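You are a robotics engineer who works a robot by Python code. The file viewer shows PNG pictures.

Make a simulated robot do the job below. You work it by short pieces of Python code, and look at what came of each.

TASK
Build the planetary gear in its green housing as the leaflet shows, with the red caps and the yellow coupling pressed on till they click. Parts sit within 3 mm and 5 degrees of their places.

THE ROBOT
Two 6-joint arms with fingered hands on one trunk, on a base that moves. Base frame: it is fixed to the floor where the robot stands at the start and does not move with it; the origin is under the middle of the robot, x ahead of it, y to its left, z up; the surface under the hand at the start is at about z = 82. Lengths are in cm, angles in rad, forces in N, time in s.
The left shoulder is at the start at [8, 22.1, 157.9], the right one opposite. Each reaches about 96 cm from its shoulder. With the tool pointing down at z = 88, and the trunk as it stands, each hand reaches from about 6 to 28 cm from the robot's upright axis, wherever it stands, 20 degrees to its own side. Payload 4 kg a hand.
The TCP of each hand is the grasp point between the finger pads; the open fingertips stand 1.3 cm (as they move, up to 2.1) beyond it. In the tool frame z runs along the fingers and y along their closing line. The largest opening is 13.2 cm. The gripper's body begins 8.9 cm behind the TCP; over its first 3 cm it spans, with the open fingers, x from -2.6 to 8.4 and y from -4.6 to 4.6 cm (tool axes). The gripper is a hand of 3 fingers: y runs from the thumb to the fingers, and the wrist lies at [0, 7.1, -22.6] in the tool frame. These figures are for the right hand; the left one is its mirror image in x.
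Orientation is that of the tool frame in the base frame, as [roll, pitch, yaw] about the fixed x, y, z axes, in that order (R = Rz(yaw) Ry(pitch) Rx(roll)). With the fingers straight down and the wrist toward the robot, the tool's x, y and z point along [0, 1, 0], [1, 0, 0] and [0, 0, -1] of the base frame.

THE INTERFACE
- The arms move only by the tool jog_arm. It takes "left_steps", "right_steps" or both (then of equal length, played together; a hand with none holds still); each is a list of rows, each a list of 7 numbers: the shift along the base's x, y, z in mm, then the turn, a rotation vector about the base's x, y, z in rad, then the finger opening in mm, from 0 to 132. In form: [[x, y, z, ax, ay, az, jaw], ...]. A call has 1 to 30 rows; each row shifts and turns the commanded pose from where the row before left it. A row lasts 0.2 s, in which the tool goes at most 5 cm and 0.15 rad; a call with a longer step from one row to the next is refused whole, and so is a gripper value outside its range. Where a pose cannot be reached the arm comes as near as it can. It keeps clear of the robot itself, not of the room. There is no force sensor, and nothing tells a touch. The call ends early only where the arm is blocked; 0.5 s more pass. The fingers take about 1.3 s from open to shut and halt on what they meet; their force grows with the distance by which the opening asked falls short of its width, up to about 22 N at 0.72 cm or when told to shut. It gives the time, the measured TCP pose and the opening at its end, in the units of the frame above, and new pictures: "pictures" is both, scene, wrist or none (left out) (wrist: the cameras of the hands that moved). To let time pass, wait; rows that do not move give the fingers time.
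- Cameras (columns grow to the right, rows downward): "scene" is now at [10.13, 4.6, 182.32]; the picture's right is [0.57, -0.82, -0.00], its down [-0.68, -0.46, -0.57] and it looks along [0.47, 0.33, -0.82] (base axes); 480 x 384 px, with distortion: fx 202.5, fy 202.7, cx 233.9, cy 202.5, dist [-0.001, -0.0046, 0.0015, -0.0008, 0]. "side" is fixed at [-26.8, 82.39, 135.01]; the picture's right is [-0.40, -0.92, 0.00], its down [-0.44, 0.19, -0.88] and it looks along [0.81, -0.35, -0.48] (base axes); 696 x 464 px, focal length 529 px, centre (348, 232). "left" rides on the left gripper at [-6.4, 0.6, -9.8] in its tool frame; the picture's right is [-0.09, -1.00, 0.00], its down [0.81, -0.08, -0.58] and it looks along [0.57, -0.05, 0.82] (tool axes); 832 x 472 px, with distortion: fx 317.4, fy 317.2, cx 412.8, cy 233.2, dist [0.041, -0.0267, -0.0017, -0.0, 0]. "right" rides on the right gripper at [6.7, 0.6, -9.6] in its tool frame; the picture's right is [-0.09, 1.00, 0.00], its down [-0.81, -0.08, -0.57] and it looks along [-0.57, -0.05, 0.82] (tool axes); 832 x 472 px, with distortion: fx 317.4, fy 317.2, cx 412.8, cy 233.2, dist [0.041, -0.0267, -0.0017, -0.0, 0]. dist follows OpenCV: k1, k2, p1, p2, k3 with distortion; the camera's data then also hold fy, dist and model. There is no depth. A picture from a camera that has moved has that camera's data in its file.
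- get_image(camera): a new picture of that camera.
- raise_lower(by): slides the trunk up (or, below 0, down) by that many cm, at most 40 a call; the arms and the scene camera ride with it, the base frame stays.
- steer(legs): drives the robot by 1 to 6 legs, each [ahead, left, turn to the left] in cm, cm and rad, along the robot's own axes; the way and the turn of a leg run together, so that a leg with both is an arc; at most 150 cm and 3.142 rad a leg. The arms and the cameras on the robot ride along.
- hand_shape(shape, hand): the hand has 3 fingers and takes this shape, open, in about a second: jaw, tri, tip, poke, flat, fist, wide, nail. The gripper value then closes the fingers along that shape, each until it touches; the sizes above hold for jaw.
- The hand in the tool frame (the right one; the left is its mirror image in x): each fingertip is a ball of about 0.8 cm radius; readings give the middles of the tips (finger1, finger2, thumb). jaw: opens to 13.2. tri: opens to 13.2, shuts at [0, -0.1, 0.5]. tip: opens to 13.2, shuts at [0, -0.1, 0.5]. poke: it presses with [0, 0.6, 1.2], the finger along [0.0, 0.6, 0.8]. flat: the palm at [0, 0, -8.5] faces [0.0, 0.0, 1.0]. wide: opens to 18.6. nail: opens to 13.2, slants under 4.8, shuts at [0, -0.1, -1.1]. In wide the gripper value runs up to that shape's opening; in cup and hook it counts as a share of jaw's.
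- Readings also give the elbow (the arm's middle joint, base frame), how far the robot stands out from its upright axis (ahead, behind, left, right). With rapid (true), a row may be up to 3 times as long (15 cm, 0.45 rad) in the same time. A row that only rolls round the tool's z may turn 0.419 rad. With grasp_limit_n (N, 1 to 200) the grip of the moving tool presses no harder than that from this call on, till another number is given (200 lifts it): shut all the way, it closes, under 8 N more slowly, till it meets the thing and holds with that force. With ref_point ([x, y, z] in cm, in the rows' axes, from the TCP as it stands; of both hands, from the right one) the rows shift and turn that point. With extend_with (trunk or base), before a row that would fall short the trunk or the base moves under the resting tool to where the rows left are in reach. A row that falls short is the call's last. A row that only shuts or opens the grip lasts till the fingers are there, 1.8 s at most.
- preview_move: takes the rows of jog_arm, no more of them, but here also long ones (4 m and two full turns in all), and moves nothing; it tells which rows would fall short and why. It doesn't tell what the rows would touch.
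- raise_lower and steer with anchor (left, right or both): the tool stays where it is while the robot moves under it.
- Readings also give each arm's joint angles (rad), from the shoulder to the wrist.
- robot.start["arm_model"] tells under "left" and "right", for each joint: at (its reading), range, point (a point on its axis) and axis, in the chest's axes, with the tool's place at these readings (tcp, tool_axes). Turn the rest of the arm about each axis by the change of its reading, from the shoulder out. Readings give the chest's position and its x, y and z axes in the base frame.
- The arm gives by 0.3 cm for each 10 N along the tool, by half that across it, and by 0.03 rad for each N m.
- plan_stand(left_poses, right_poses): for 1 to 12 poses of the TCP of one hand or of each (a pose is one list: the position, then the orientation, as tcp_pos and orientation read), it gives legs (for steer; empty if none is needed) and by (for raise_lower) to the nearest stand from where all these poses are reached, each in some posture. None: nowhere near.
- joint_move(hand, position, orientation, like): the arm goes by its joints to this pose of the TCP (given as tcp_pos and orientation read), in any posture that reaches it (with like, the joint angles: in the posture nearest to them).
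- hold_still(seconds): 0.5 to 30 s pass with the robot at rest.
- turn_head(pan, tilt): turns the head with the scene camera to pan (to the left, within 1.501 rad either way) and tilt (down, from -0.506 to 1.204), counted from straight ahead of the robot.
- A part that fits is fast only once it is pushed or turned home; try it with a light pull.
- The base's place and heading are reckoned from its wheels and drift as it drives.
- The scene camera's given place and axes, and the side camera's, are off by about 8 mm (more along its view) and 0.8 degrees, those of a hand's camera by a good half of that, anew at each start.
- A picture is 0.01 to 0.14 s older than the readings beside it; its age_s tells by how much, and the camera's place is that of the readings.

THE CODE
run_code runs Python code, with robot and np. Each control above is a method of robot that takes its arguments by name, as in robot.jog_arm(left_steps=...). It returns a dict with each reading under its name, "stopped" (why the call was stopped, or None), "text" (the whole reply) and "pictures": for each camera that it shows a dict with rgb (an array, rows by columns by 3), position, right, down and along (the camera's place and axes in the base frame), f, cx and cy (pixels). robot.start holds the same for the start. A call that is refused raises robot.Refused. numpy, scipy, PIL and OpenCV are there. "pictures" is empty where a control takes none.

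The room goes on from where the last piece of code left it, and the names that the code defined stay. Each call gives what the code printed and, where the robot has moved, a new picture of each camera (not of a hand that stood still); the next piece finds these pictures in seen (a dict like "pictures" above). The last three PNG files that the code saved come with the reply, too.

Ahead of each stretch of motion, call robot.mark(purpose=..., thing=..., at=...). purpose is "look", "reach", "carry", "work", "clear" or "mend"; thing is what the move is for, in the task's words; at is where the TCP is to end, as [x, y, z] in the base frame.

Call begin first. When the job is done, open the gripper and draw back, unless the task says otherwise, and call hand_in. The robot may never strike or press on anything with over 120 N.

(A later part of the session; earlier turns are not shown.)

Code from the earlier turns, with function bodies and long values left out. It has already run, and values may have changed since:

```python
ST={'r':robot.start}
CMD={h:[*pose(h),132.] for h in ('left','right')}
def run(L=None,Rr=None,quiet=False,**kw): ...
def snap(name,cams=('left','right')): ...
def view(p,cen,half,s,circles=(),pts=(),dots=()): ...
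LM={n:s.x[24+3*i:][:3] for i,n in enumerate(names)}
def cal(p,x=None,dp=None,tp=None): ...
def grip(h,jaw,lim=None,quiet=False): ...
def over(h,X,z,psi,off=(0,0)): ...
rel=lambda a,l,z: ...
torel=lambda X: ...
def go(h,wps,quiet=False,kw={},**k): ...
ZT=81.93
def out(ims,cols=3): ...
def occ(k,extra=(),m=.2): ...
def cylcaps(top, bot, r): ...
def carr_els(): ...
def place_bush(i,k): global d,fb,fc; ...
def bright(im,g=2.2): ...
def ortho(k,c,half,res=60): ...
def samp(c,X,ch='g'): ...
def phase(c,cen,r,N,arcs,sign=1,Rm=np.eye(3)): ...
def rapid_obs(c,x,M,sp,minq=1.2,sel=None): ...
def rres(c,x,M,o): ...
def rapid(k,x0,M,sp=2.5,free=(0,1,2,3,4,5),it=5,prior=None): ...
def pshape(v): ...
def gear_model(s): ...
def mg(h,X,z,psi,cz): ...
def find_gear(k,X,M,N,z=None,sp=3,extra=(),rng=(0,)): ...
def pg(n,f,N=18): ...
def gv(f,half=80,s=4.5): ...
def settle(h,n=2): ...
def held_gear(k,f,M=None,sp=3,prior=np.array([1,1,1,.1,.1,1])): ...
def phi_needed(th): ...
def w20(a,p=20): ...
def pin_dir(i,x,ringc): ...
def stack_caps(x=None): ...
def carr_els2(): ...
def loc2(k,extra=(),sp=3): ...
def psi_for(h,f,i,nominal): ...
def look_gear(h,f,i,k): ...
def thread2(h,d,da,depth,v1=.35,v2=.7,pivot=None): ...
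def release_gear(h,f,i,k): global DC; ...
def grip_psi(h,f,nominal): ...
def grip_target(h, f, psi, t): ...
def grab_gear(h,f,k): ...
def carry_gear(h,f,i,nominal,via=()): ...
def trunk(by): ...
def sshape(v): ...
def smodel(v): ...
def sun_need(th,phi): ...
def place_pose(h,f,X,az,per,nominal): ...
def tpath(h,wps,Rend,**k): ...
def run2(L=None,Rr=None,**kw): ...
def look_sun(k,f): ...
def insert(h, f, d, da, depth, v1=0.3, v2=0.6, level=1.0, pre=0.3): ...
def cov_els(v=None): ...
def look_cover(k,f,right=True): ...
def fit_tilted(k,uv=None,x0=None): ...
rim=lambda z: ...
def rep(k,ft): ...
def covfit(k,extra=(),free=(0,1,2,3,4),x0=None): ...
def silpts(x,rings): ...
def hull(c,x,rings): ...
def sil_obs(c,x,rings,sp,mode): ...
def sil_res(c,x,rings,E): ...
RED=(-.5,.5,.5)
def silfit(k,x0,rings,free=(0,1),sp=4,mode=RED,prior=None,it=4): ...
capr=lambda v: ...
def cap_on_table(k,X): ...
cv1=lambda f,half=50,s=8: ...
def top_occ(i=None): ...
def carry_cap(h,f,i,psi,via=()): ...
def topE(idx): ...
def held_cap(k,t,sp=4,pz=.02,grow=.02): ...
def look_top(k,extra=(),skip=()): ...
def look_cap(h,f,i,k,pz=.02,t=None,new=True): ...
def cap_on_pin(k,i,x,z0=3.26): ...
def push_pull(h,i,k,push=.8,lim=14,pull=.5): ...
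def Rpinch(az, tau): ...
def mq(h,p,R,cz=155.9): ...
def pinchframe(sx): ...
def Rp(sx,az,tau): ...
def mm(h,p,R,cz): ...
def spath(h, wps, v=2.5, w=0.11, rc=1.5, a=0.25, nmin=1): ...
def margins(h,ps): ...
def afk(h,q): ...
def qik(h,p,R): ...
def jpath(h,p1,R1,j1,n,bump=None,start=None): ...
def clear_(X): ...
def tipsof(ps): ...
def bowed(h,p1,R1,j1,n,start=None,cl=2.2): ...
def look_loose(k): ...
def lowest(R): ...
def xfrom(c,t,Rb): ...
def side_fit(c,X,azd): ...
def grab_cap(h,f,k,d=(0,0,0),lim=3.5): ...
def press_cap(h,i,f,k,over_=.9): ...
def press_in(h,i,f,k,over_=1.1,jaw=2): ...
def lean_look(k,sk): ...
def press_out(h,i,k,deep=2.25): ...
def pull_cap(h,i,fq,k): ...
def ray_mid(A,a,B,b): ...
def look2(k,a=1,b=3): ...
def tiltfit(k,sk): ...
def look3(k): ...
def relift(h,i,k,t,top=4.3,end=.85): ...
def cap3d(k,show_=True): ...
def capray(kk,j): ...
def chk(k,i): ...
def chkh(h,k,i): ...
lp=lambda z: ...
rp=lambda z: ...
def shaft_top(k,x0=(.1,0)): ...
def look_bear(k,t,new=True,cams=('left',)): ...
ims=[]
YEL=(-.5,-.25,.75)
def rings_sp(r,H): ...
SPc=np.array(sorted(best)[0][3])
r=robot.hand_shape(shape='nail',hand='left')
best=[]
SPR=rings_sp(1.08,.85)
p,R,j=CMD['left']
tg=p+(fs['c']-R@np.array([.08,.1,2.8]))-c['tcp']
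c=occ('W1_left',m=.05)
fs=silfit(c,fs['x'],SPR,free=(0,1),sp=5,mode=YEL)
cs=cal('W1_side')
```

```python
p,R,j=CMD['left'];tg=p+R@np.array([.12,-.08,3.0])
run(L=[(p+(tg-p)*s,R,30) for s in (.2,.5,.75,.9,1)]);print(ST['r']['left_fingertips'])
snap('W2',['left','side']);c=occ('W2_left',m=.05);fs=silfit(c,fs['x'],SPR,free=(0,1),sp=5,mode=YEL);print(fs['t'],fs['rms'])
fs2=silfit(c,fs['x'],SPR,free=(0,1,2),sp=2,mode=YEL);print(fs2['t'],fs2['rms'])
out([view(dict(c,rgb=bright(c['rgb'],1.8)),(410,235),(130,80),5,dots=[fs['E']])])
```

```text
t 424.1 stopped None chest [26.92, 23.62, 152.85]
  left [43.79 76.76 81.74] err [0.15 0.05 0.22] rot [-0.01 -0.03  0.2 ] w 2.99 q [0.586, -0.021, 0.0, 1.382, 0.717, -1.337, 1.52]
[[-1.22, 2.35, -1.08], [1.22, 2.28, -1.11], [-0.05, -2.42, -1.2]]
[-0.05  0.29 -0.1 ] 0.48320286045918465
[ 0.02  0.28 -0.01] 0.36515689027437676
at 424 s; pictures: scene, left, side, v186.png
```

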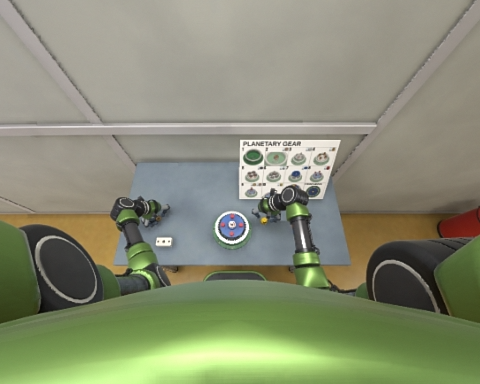

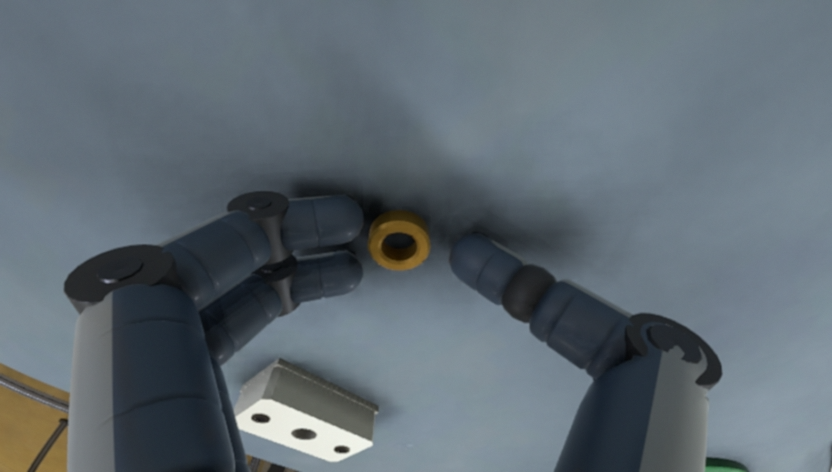

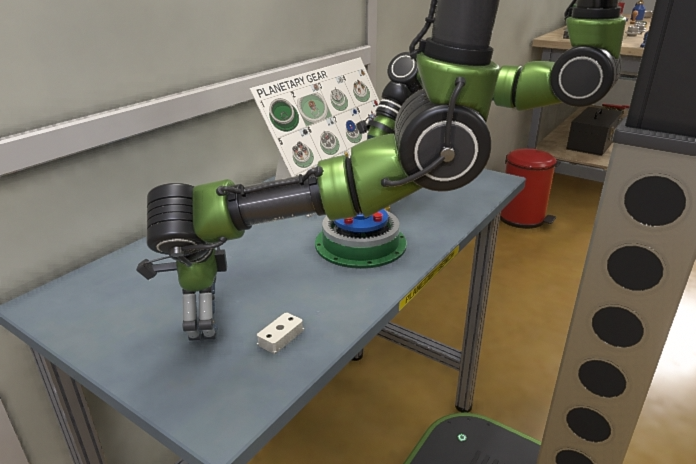

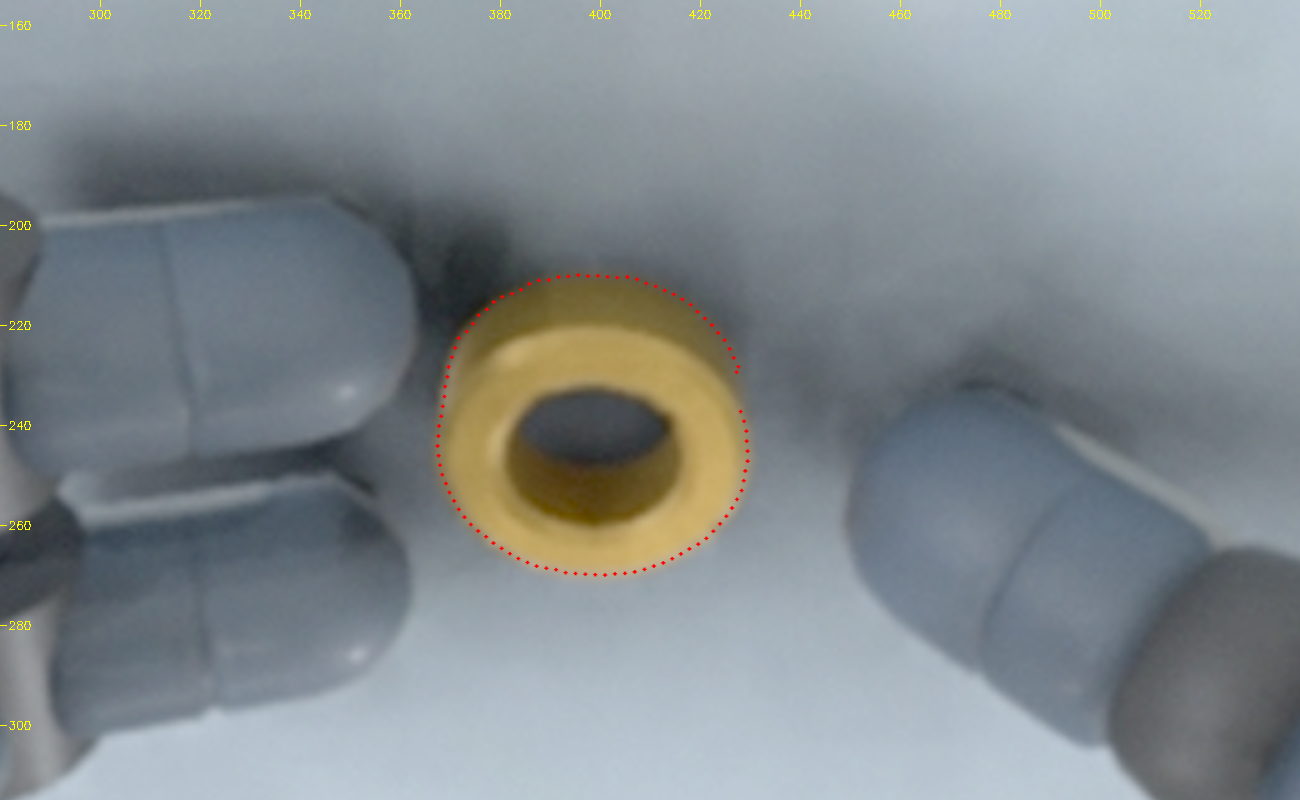

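```python
import inspect
o=snap('W0',('left','right','scene','side'))
out([bright(o['left']['rgb'],1.2),bright(o['right']['rgb'],1.2),o['scene']['rgb'],o['side']['rgb']],2)
print(o['left']['tcp'],o['left']['tips'],o['left']['w'])
```

```text
[43.79 76.76 81.74] [[-1.22  2.35 -1.08]
 [ 1.22  2.28 -1.11]
 [-0.05 -2.42 -1.2 ]] 2.99
at 424 s; pictures: v187.png
```

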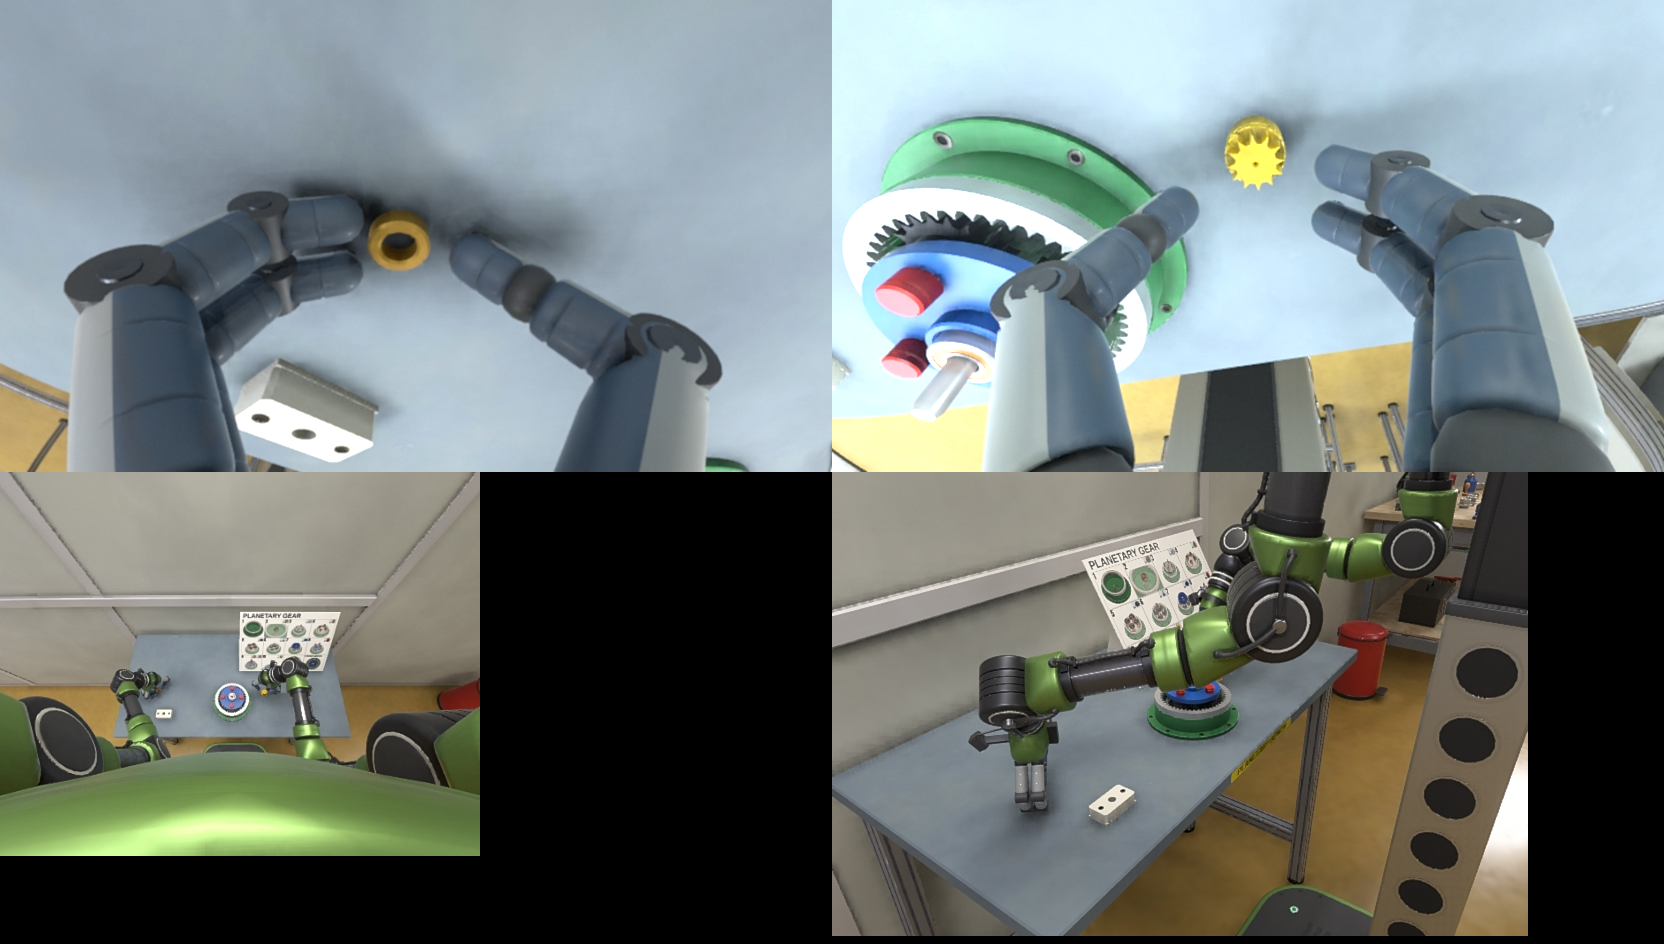

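```python
robot.mark(purpose='reach',thing='spacer ring',at=[43.7,76.7,81.5])
p,R,j=CMD['left']
r=run(L=[(p+[0,0,-.2],R,30.)])
r=grip('left',0,4.5)
o=snap('W1',('left',))
c=cal('W1_left')
print(o['left']['tcp'],o['left']['w'])
out([view(dict(c,rgb=bright(c['rgb'],1.3)),(410,240),(130,90),5)],1)
```

```text
t 424.6 stopped None chest [26.82, 23.54, 152.95]
  left [43.87 76.66 81.85] err [ 0.23 -0.05  0.53] rot [-0.05 -0.14  0.2 ] w 3.01 q [0.588, -0.019, 0.0, 1.377, 0.719, -1.335, 1.515]
t 426.1 stopped None chest [26.84, 23.58, 152.94]
  left [43.9  76.71 81.82] err [ 0.26 -0.    0.5 ] rot [-0.05 -0.14  0.2 ] w 1.55 q [0.586, -0.019, 0.0, 1.377, 0.719, -1.335, 1.515]
  tips [[-1.24, 1.43, -1.1], [1.16, 1.37, -1.12], [0.03, -1.64, -1.19]]
[43.9  76.71 81.82] 1.55
at 426 s; pictures: scene, left, side, v188.png
```

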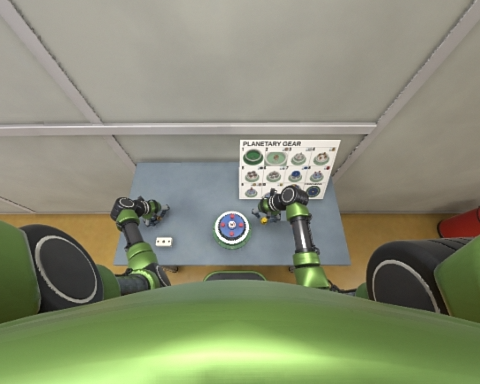

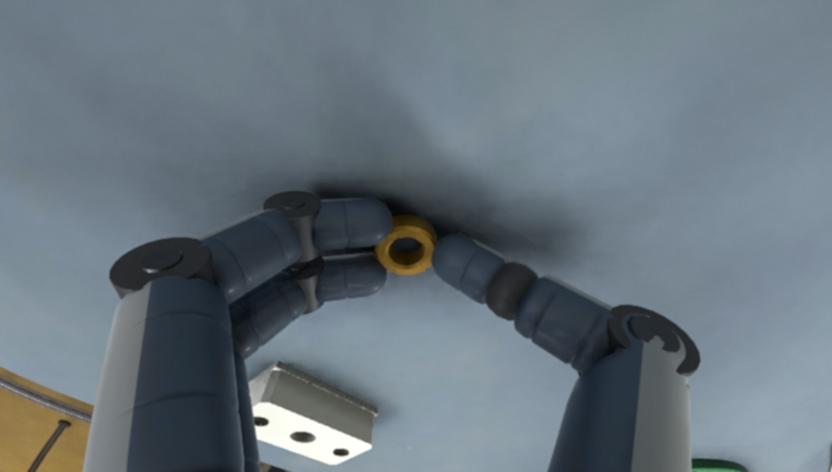

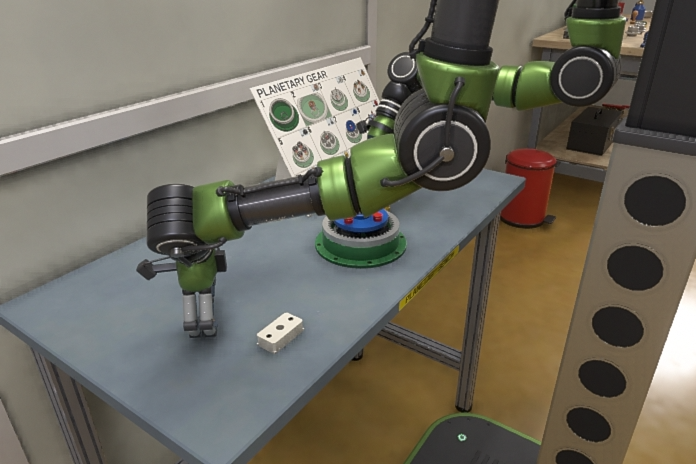

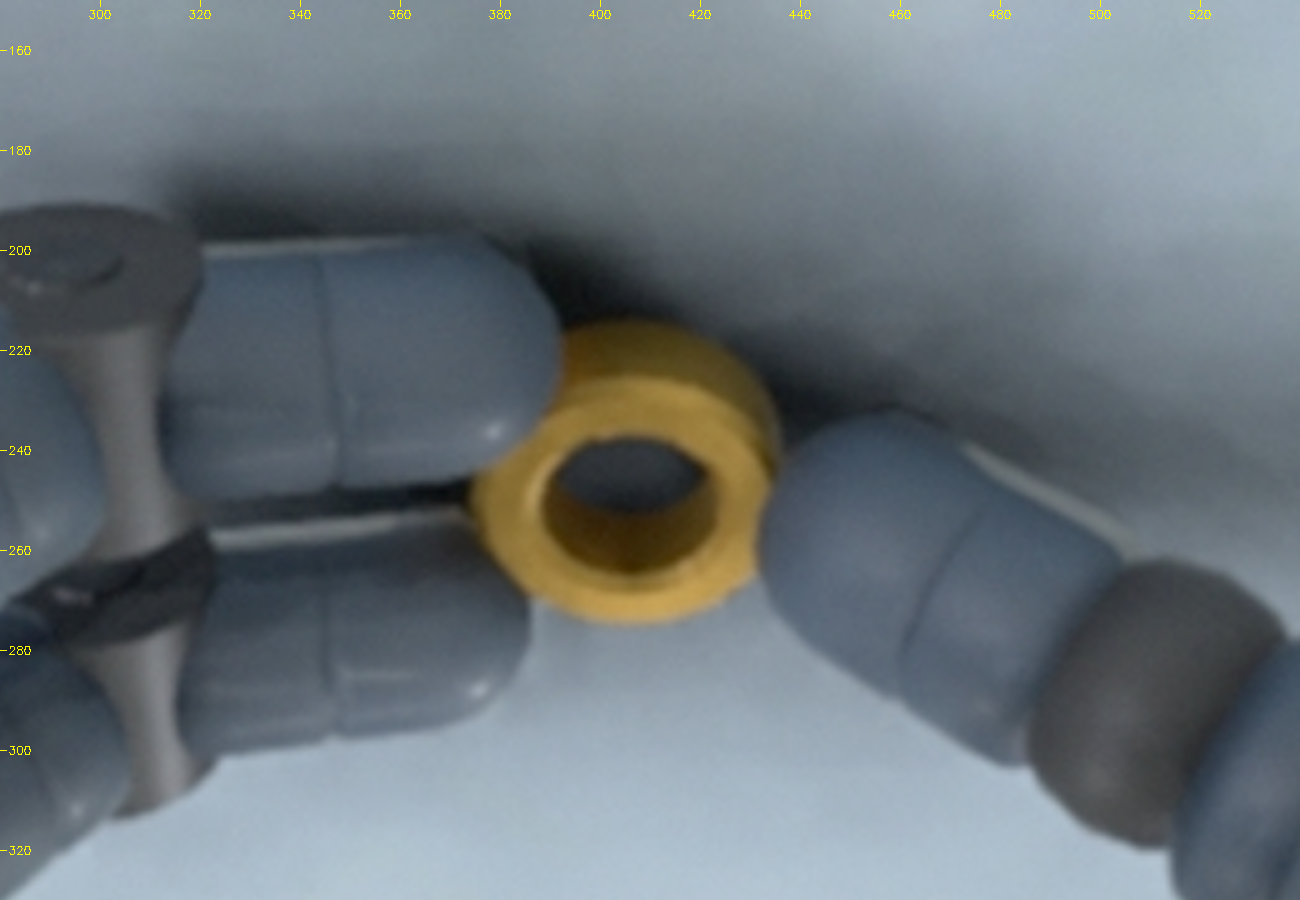

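```python
f0=silfit('W1_left',fs['x'],SPR,free=(0,1),mode=YEL,sp=6);print('before',f0['t'],f0['rms'],len(f0['E']))
robot.mark(purpose='carry',thing='spacer ring',at=[57.2,43.5,91.0])
p,R,j=CMD['left']
r=run(L=[(p+[0,0,z],R,0.) for z in (.5,1.2,2.0,2.8,3.6)])
o=snap('W2',('left',))
c=cal('W2_left')
x=np.r_[c['tcp']+c['Rt']@f0['t'],0,0,0]
f1=silfit('W2_left',x,SPR,free=(0,1,2,3,4),mode=YEL,sp=6,prior=np.array([.3,.3,.1,.1,.1]));print('after',f1['t'],f1['tt'],f1['rms'],len(f1['E']))
print(o['left']['tips'],o['left']['w'])
out([view(dict(c,rgb=bright(c['rgb'],1.1)),(410,240),(80,60),8,dots=[f1['E']])],1)
```

```text
before [ 0.11  0.01 -0.13] 0.25561143810493603 66
t 427.6 stopped None chest [26.82, 23.59, 152.94]
  left [43.59 76.61 85.24] err [-0.05 -0.1   0.32] rot [-0.01 -0.03  0.2 ] w 1.51 q [0.592, -0.047, 0.0, 1.51, 0.705, -1.419, 1.583]
Traceback (most recent call last):
  File "code249", line 9, in <module>
    f1=silfit('W2_left',x,SPR,free=(0,1,2,3,4),mode=YEL,sp=6,prior=np.array([.3,.3,.1,.1,.1]));print('after',f1['t'],f1['tt'],f1['rms'],len(f1['E']))
  File "code127", line 25, in silfit
    x=mk(least_squares(lambda y:np.r_[sil_res(c,mk(y),rings,E),[] if prior is None else np.tile((mk(y)-xp)/prior*.25,4)],x[free],loss='soft_l1',f_scale=.4,diff_step=None,x_scale=.1).x)
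         ~~~~~~~~~~~~~^^^^^^^^^^^^^^^^^^^^^^^^^^^^^^^^^^^^^^^^^^^^^^^^^^^^^^^^^^^^^^^^^^^^^^^^^^^^^^^^^^^^^^^^^^^^^^^^^^^^^^^^^^^^^^^^^^^^^^^^^^^^^^^^^^^^^^^^^^^^^^^^^^^^^^^^^^^^^^^
  File "code127", line 25, in <lambda>
    x=mk(least_squares(lambda y:np.r_[sil_res(c,mk(y),rings,E),[] if prior is None else np.tile((mk(y)-xp)/prior*.25,4)],x[free],loss='soft_l1',f_scale=.4,diff_step=None,x_scale=.1).x)
                                                                                                ~~~~~~~~~~^~~~~~
ValueError: operands could not be broadcast together with shapes (6,) (5,)
at 428 s; pictures: scene, left, side
```

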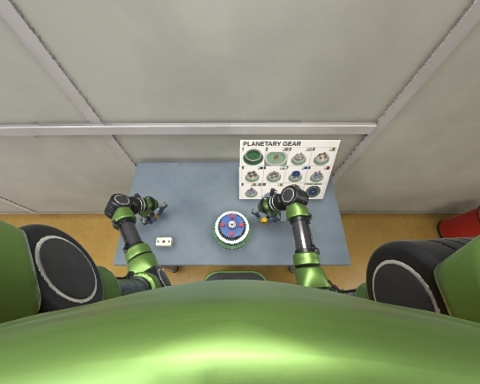

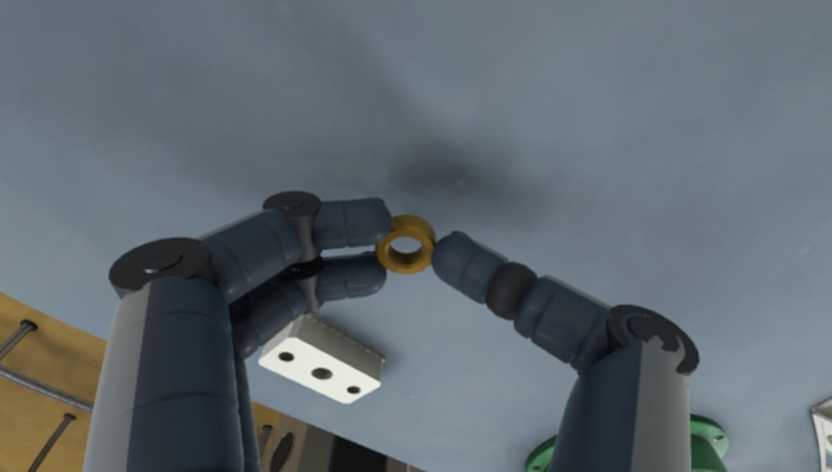

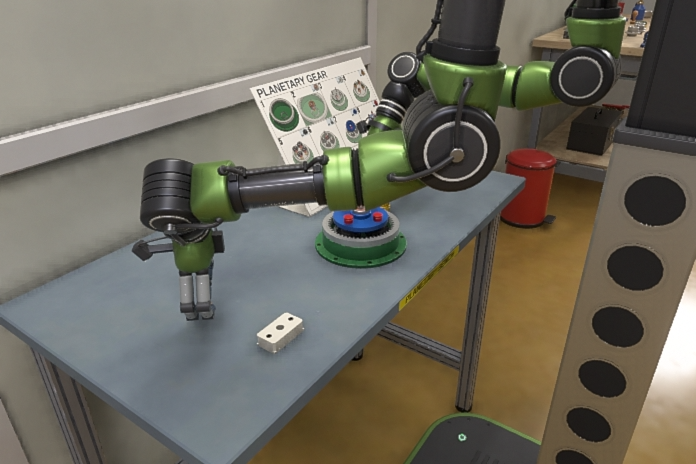

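```python
f1=silfit('W2_left',x,SPR,free=(0,1,2,3,4),mode=YEL,sp=6,prior=np.array([.3,.3,.1,.1,.1,1]));print('after',f1['t'],f1['tt'],f1['rms'],len(f1['E']))
f2=silfit('W2_left',x,SPR,free=(0,1),mode=YEL,sp=6);print('after',f2['t'],f2['tt'],f2['rms'],len(f2['E']))
print(o['left']['tips'],o['left']['w'])
out([view(dict(c,rgb=bright(c['rgb'],1.3)),(410,240),(60,50),10,dots=[f1['E']],circles=[(f2['c'],.635),(f2['c']+[0,0,.85],.635),(f2['c']+[0,0,.85],1.02)])],1)
```

```text
after [0.22 0.01 0.04] [1.73 0.49] 0.165825351405943 66
after [ 0.09  0.03 -0.13] [0. 0.] 0.6788130727963716 66
[[-1.24  1.43 -1.1 ]
 [ 1.16  1.37 -1.12]
 [ 0.06 -1.68 -1.3 ]] 1.51
at 428 s; pictures: v189.png
```

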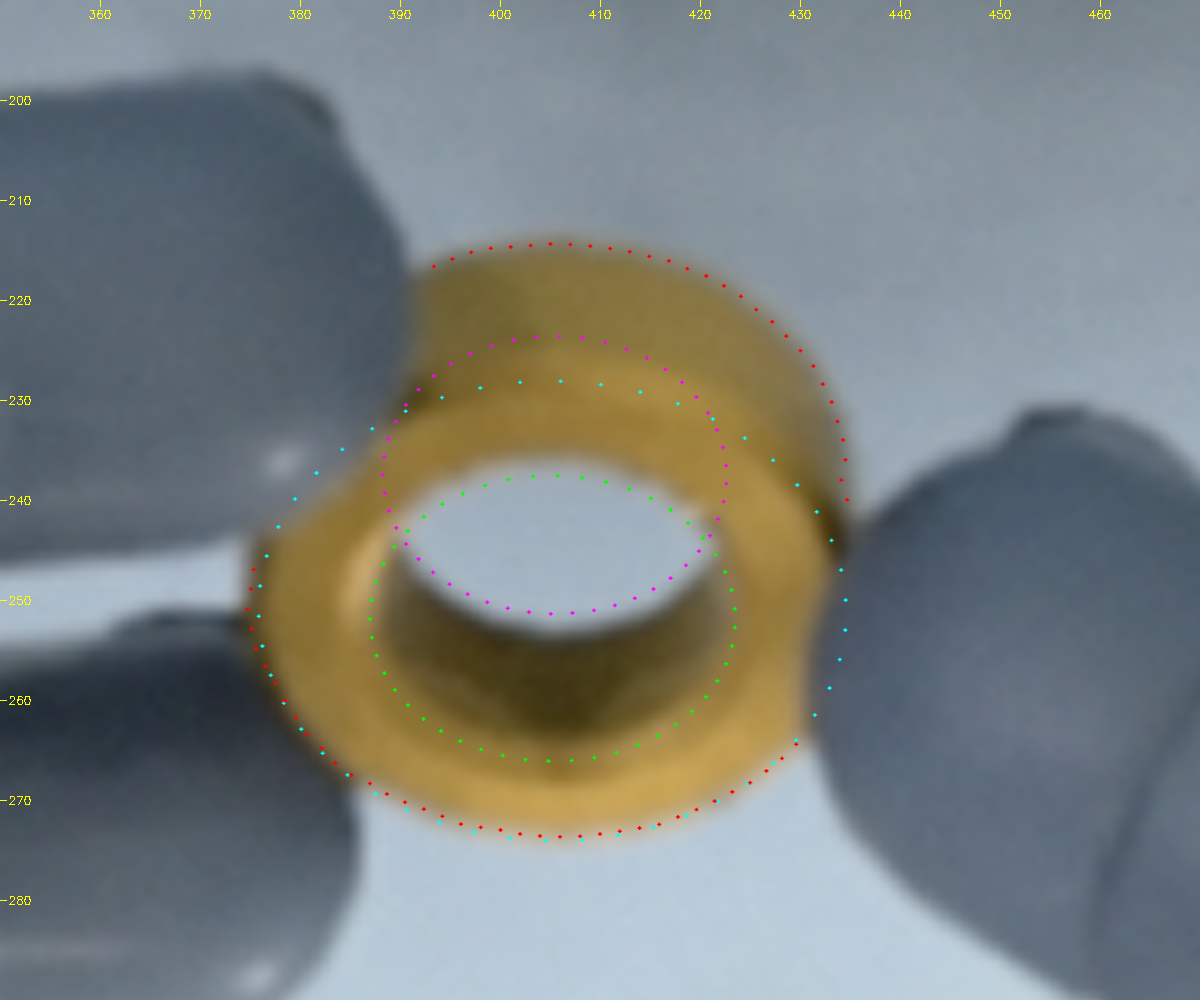

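```python
tS=np.array([.08,.02,-.13])
sh0=LM['ring']+[.08,.02,5.53]
P=over('left',sh0,sh0[2]+.9-.13-.2,130,tS[:2])
print(P,torel(CMD['left'][0]))
wps=[(rel(41,27,92.5),130,None),(rel(39,10,94.8),130,None),(P+[0,0,.9],130,None),(P,130,None)]
r=go('left',wps,rc=4)
o=snap('W3',('left','right'))
c=cal('W3_left')
out([view(dict(c,rgb=bright(c['rgb'],1.2)),(410,200),(150,130),3.3),bright(o['right']['rgb'],1.)],2)
```

```text
[57.26 43.61 92.92] [42.41 36.33 84.92]
t 431.1 stopped None chest [26.84, 23.51, 152.94]
  left [57.2  43.65 93.29] err [-0.06  0.04  0.37] rot [-0.01 -0.03  0.2 ] w 1.5 q [-0.572, -0.257, 0.0, 1.941, 0.225, -1.019, 2.791]
at 431 s; pictures: scene, left, side, v190.png
```

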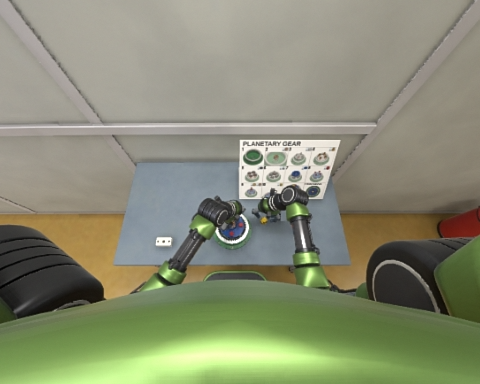

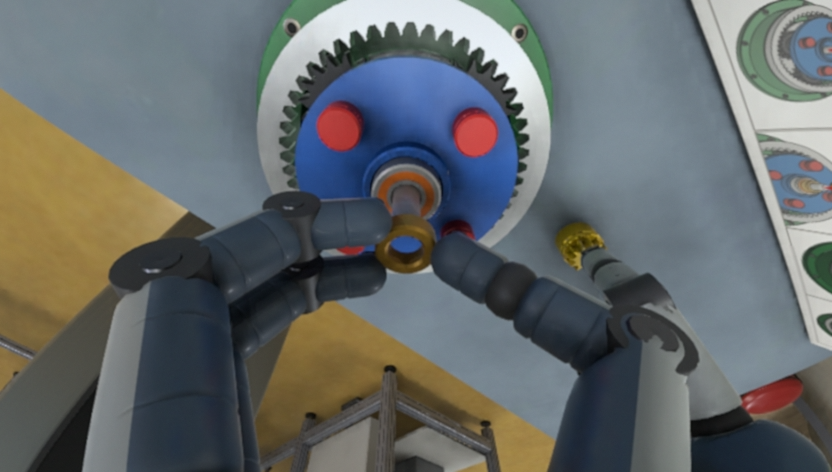

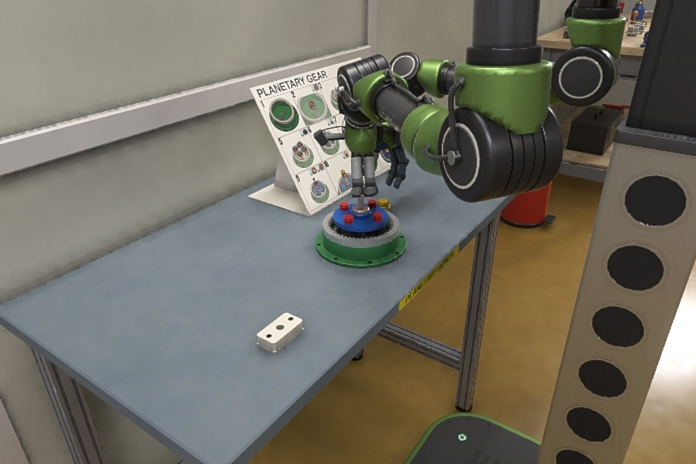

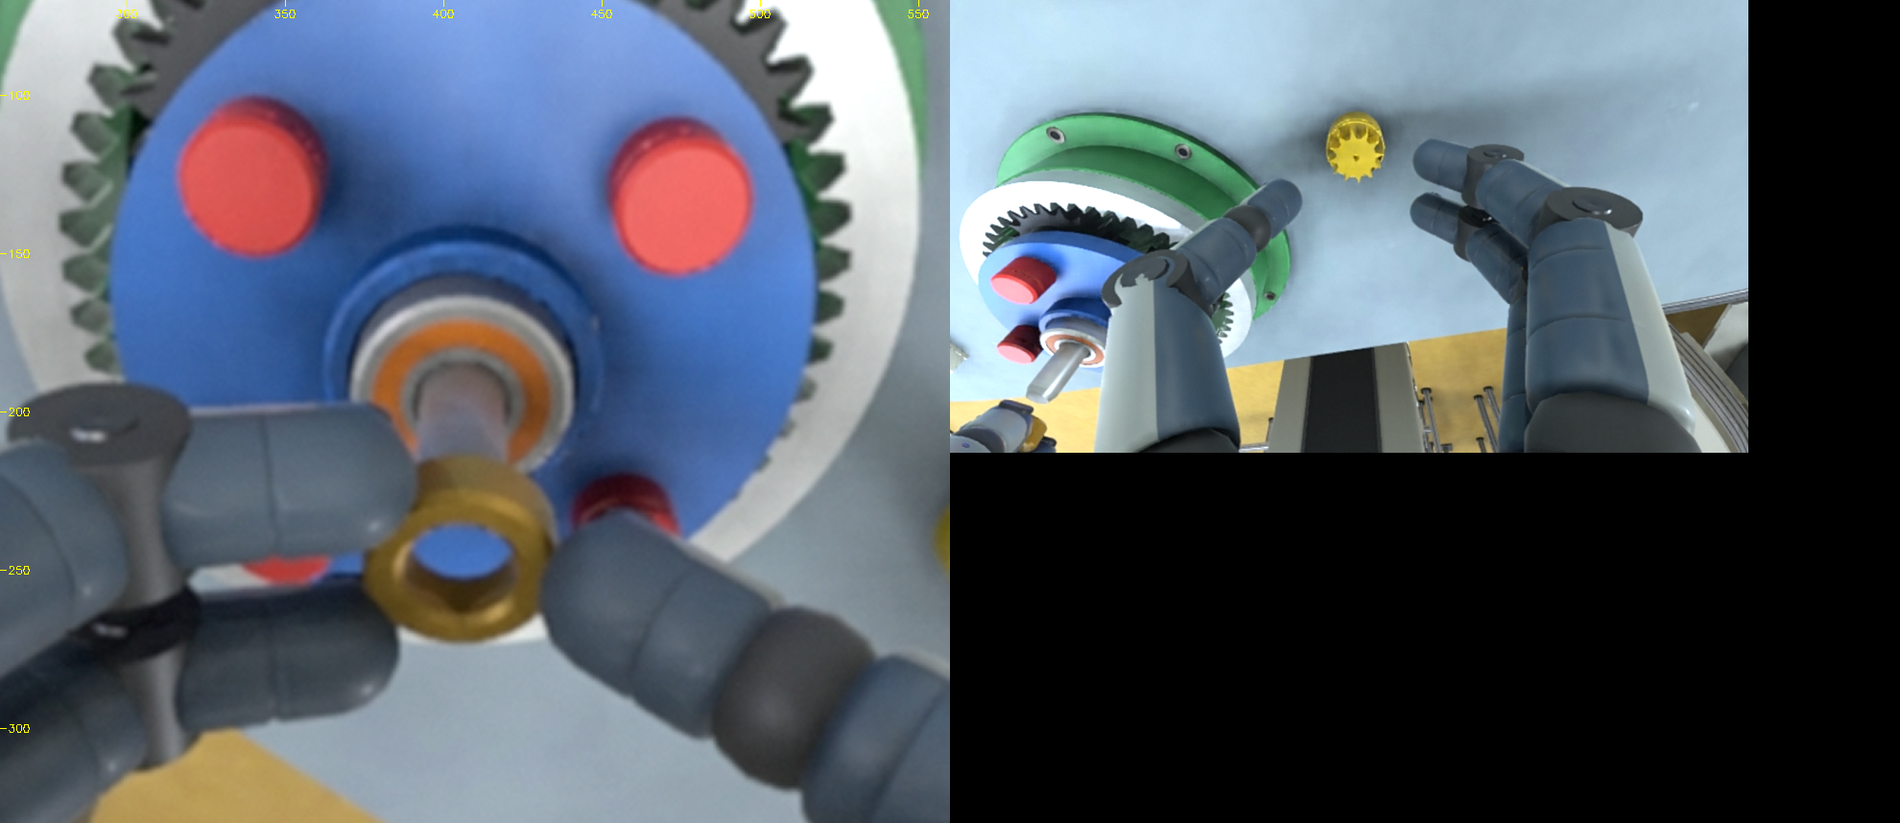

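```python
def look_sp(k,t=tS):
    kk=k+'_left';c=cal(kk)
    f=silfit(kk,np.r_[c['tcp']+c['Rt']@t,0,0,0],SPR,free=(0,1),mode=YEL,sp=3)
    ex=cylcaps(f['c']+[0,0,.85],f['c'],1.3)
    g,fc=look_top(kk,ex)
    sh=g['c']+[.08,.02,5.53]
    print('spacer tool',f['t'],'rms %.2f'%f['rms'],'shaft top - spacer bottom',sh-f['c'],'tool',c['Rt'].T@(sh-f['c']))
    return f,g,fc,sh
f,g,fc,sh=look_sp('W3')
c=cal('W3_left');cr=cal('W3_right')
out([view(dict(c,rgb=bright(c['rgb'],1.2)),(406,215),(70,65),7,dots=[f['E']],circles=[(sh,.54),(sh-[0,0,2.3],.54),(sh-[0,0,2.3],1.6)]),view(cr,(110,405),(70,65),7,circles=[(sh,.54),(sh-[0,0,2.3],.54),(f['c'],1.08),(f['c']+[0,0,.85],1.08)]),view(cr,(110,405),(70,65),7)],2)
```

```text
carrier [ 0.1   0.05 -1.39] yaw -1.69 {0: [-0.02, -0.02], 1: [-0.0, -0.0]} cover [0.05 0.04] ring [57.03 43.52 86.74]
spacer tool [ 0.05  0.04 -0.13] rms 0.74 shaft top - spacer bottom [-0.07 -0.17 -1.06] tool [0.18 0.01 1.06]
at 431 s; pictures: v191.png
```

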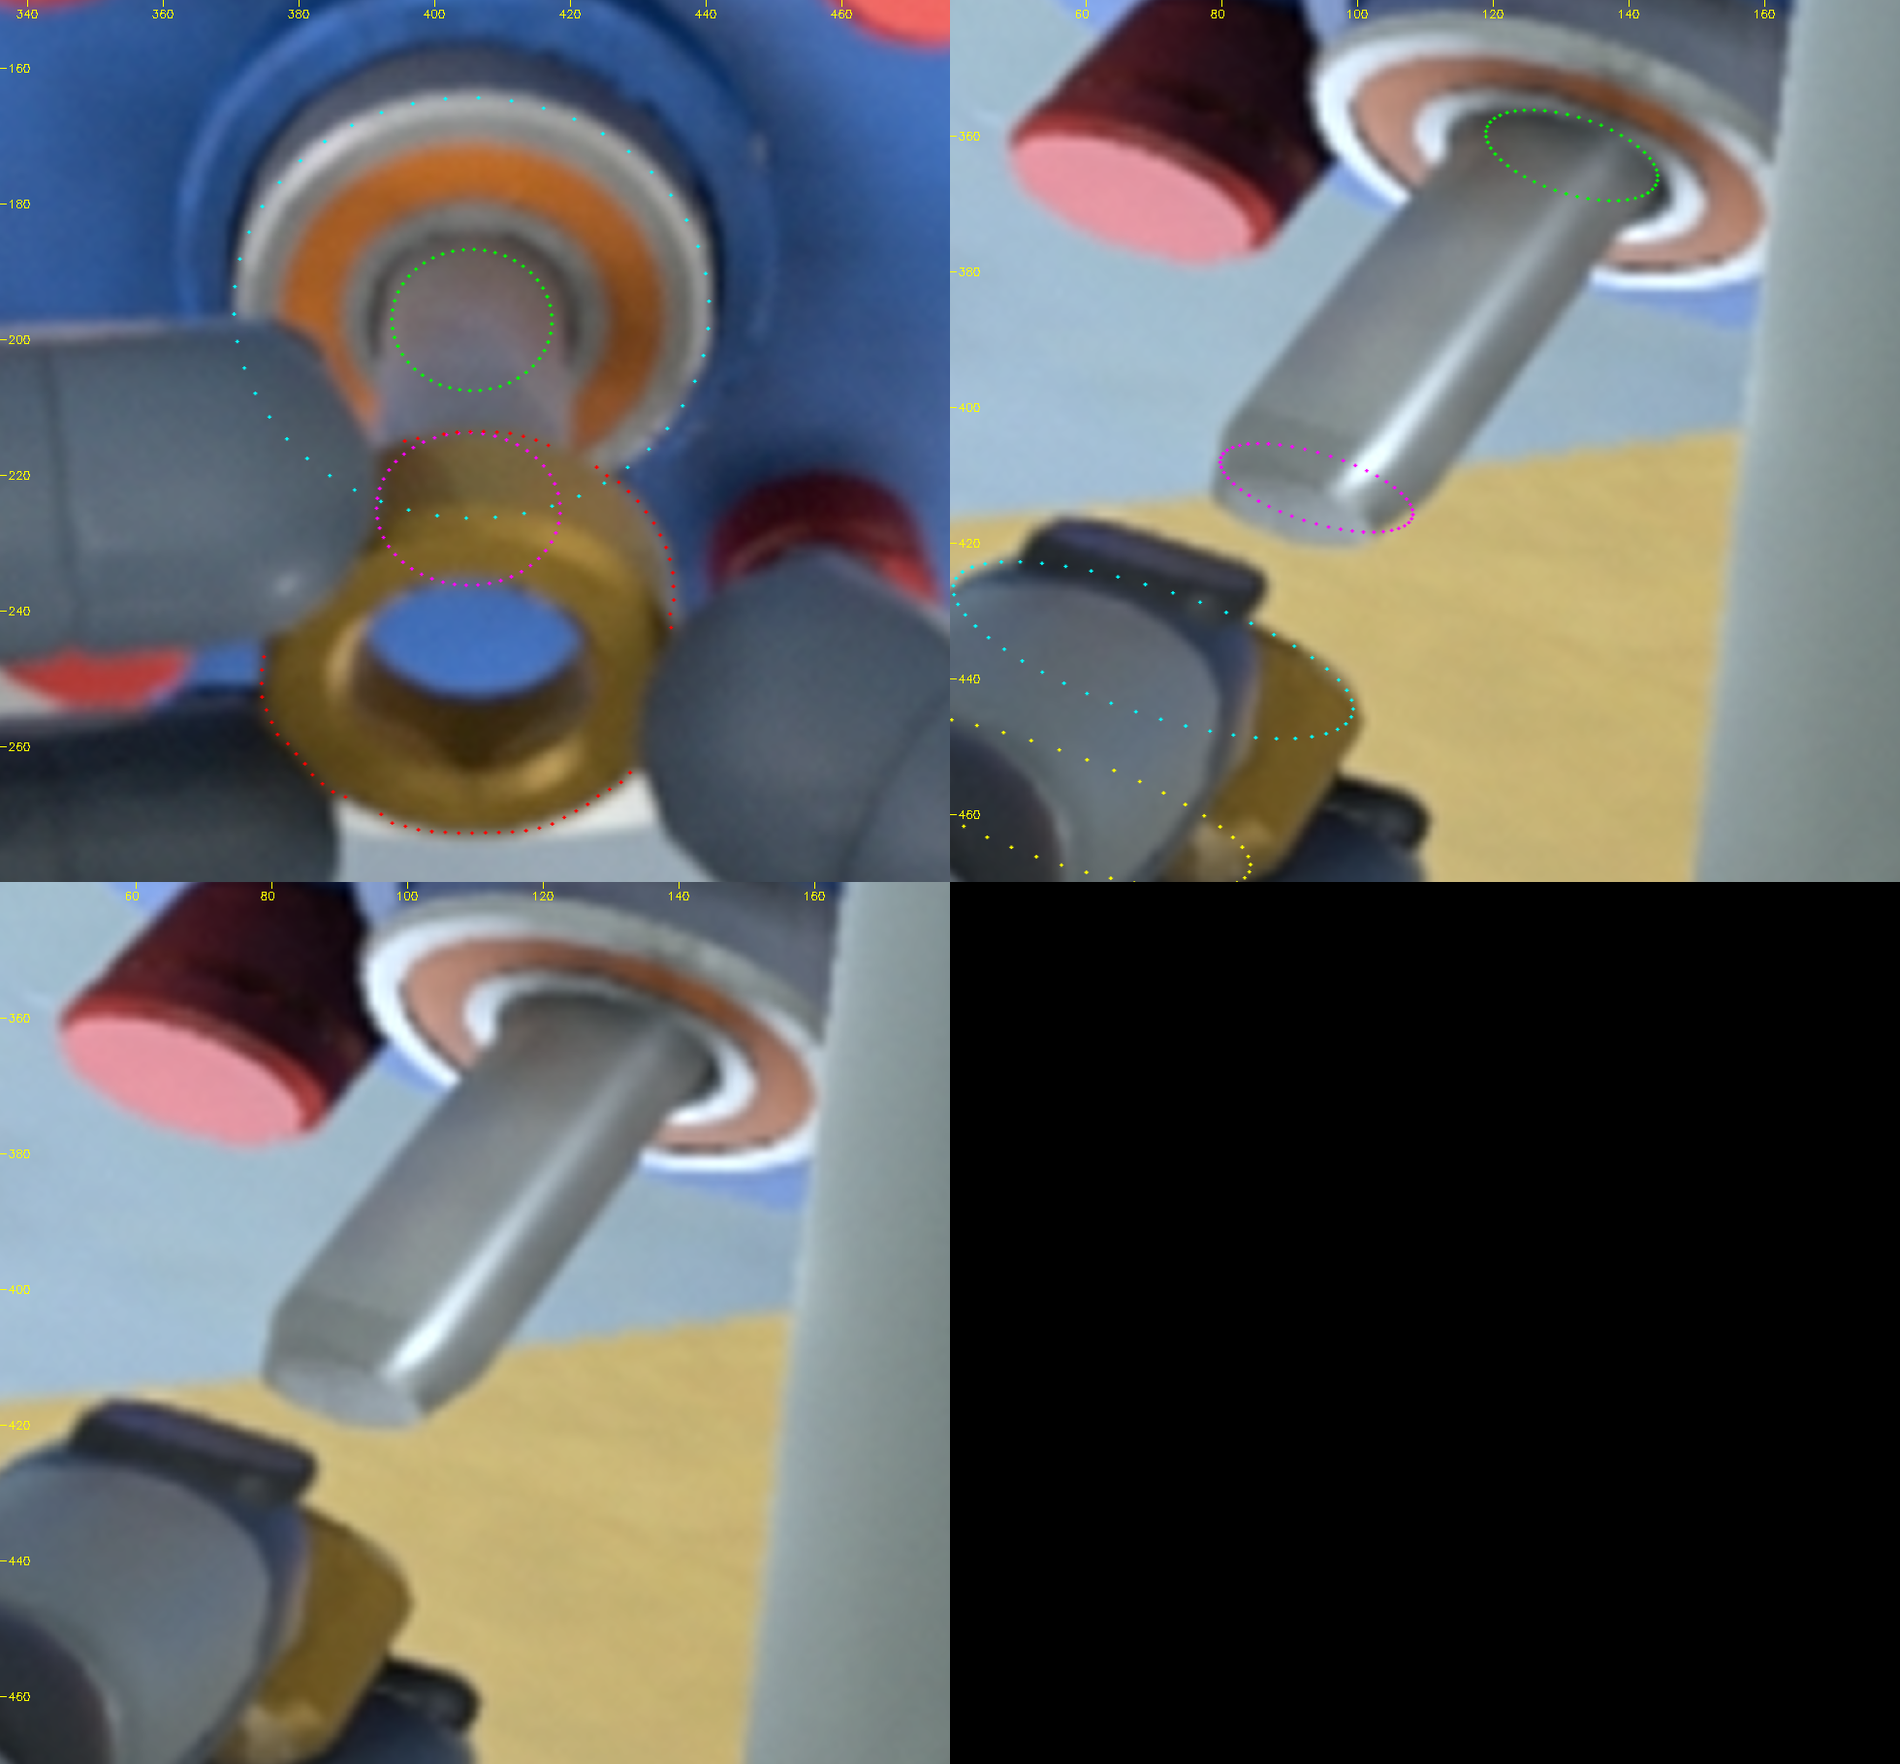

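```python
p,R,j=CMD['left']
d=R@np.array([.08,.01,0])
r=run(L=[(p+d+[0,0,z],R,0.) for z in (-.3,-.65,-.95,-1.25,-1.55,-1.8)])
o=snap('W4',('left','right'))
c=cal('W4_left');cr=cal('W4_right')
f,g,fc,sh=look_sp('W4',np.array([.15,.03,-.02]))
print(o['left']['tips'])
out([view(dict(c,rgb=bright(c['rgb'],1.2)),(406,225),(70,65),7,dots=[f['E']],circles=[(sh,.42)]),view(cr,(110,405),(70,65),7)],2)
```

```text
t 432.6 stopped None chest [26.83, 23.52, 152.95]
  left [57.23 43.52 91.38] err [ 0.01 -0.01  0.26] rot [-0.01 -0.03  0.2 ] w 1.47 q [-0.574, -0.257, 0.0, 1.89, 0.23, -0.969, 2.78]
carrier [ 0.1   0.04 -1.39] yaw -1.62 {0: [-0.03, -0.01], 1: [0.0, -0.0]} cover [0.05 0.03] ring [57.07 43.46 86.75]
spacer tool [ 0.12 -0.02 -0.02] rms 0.30 shaft top - spacer bottom [-0.02 -0.01  0.79] tool [ 0.02  0.02 -0.79]
[[-1.24  1.43 -1.1 ]
 [ 1.16  1.37 -1.12]
 [-0.05 -1.81 -1.2 ]]
at 433 s; pictures: scene, left, side, v192.png
```

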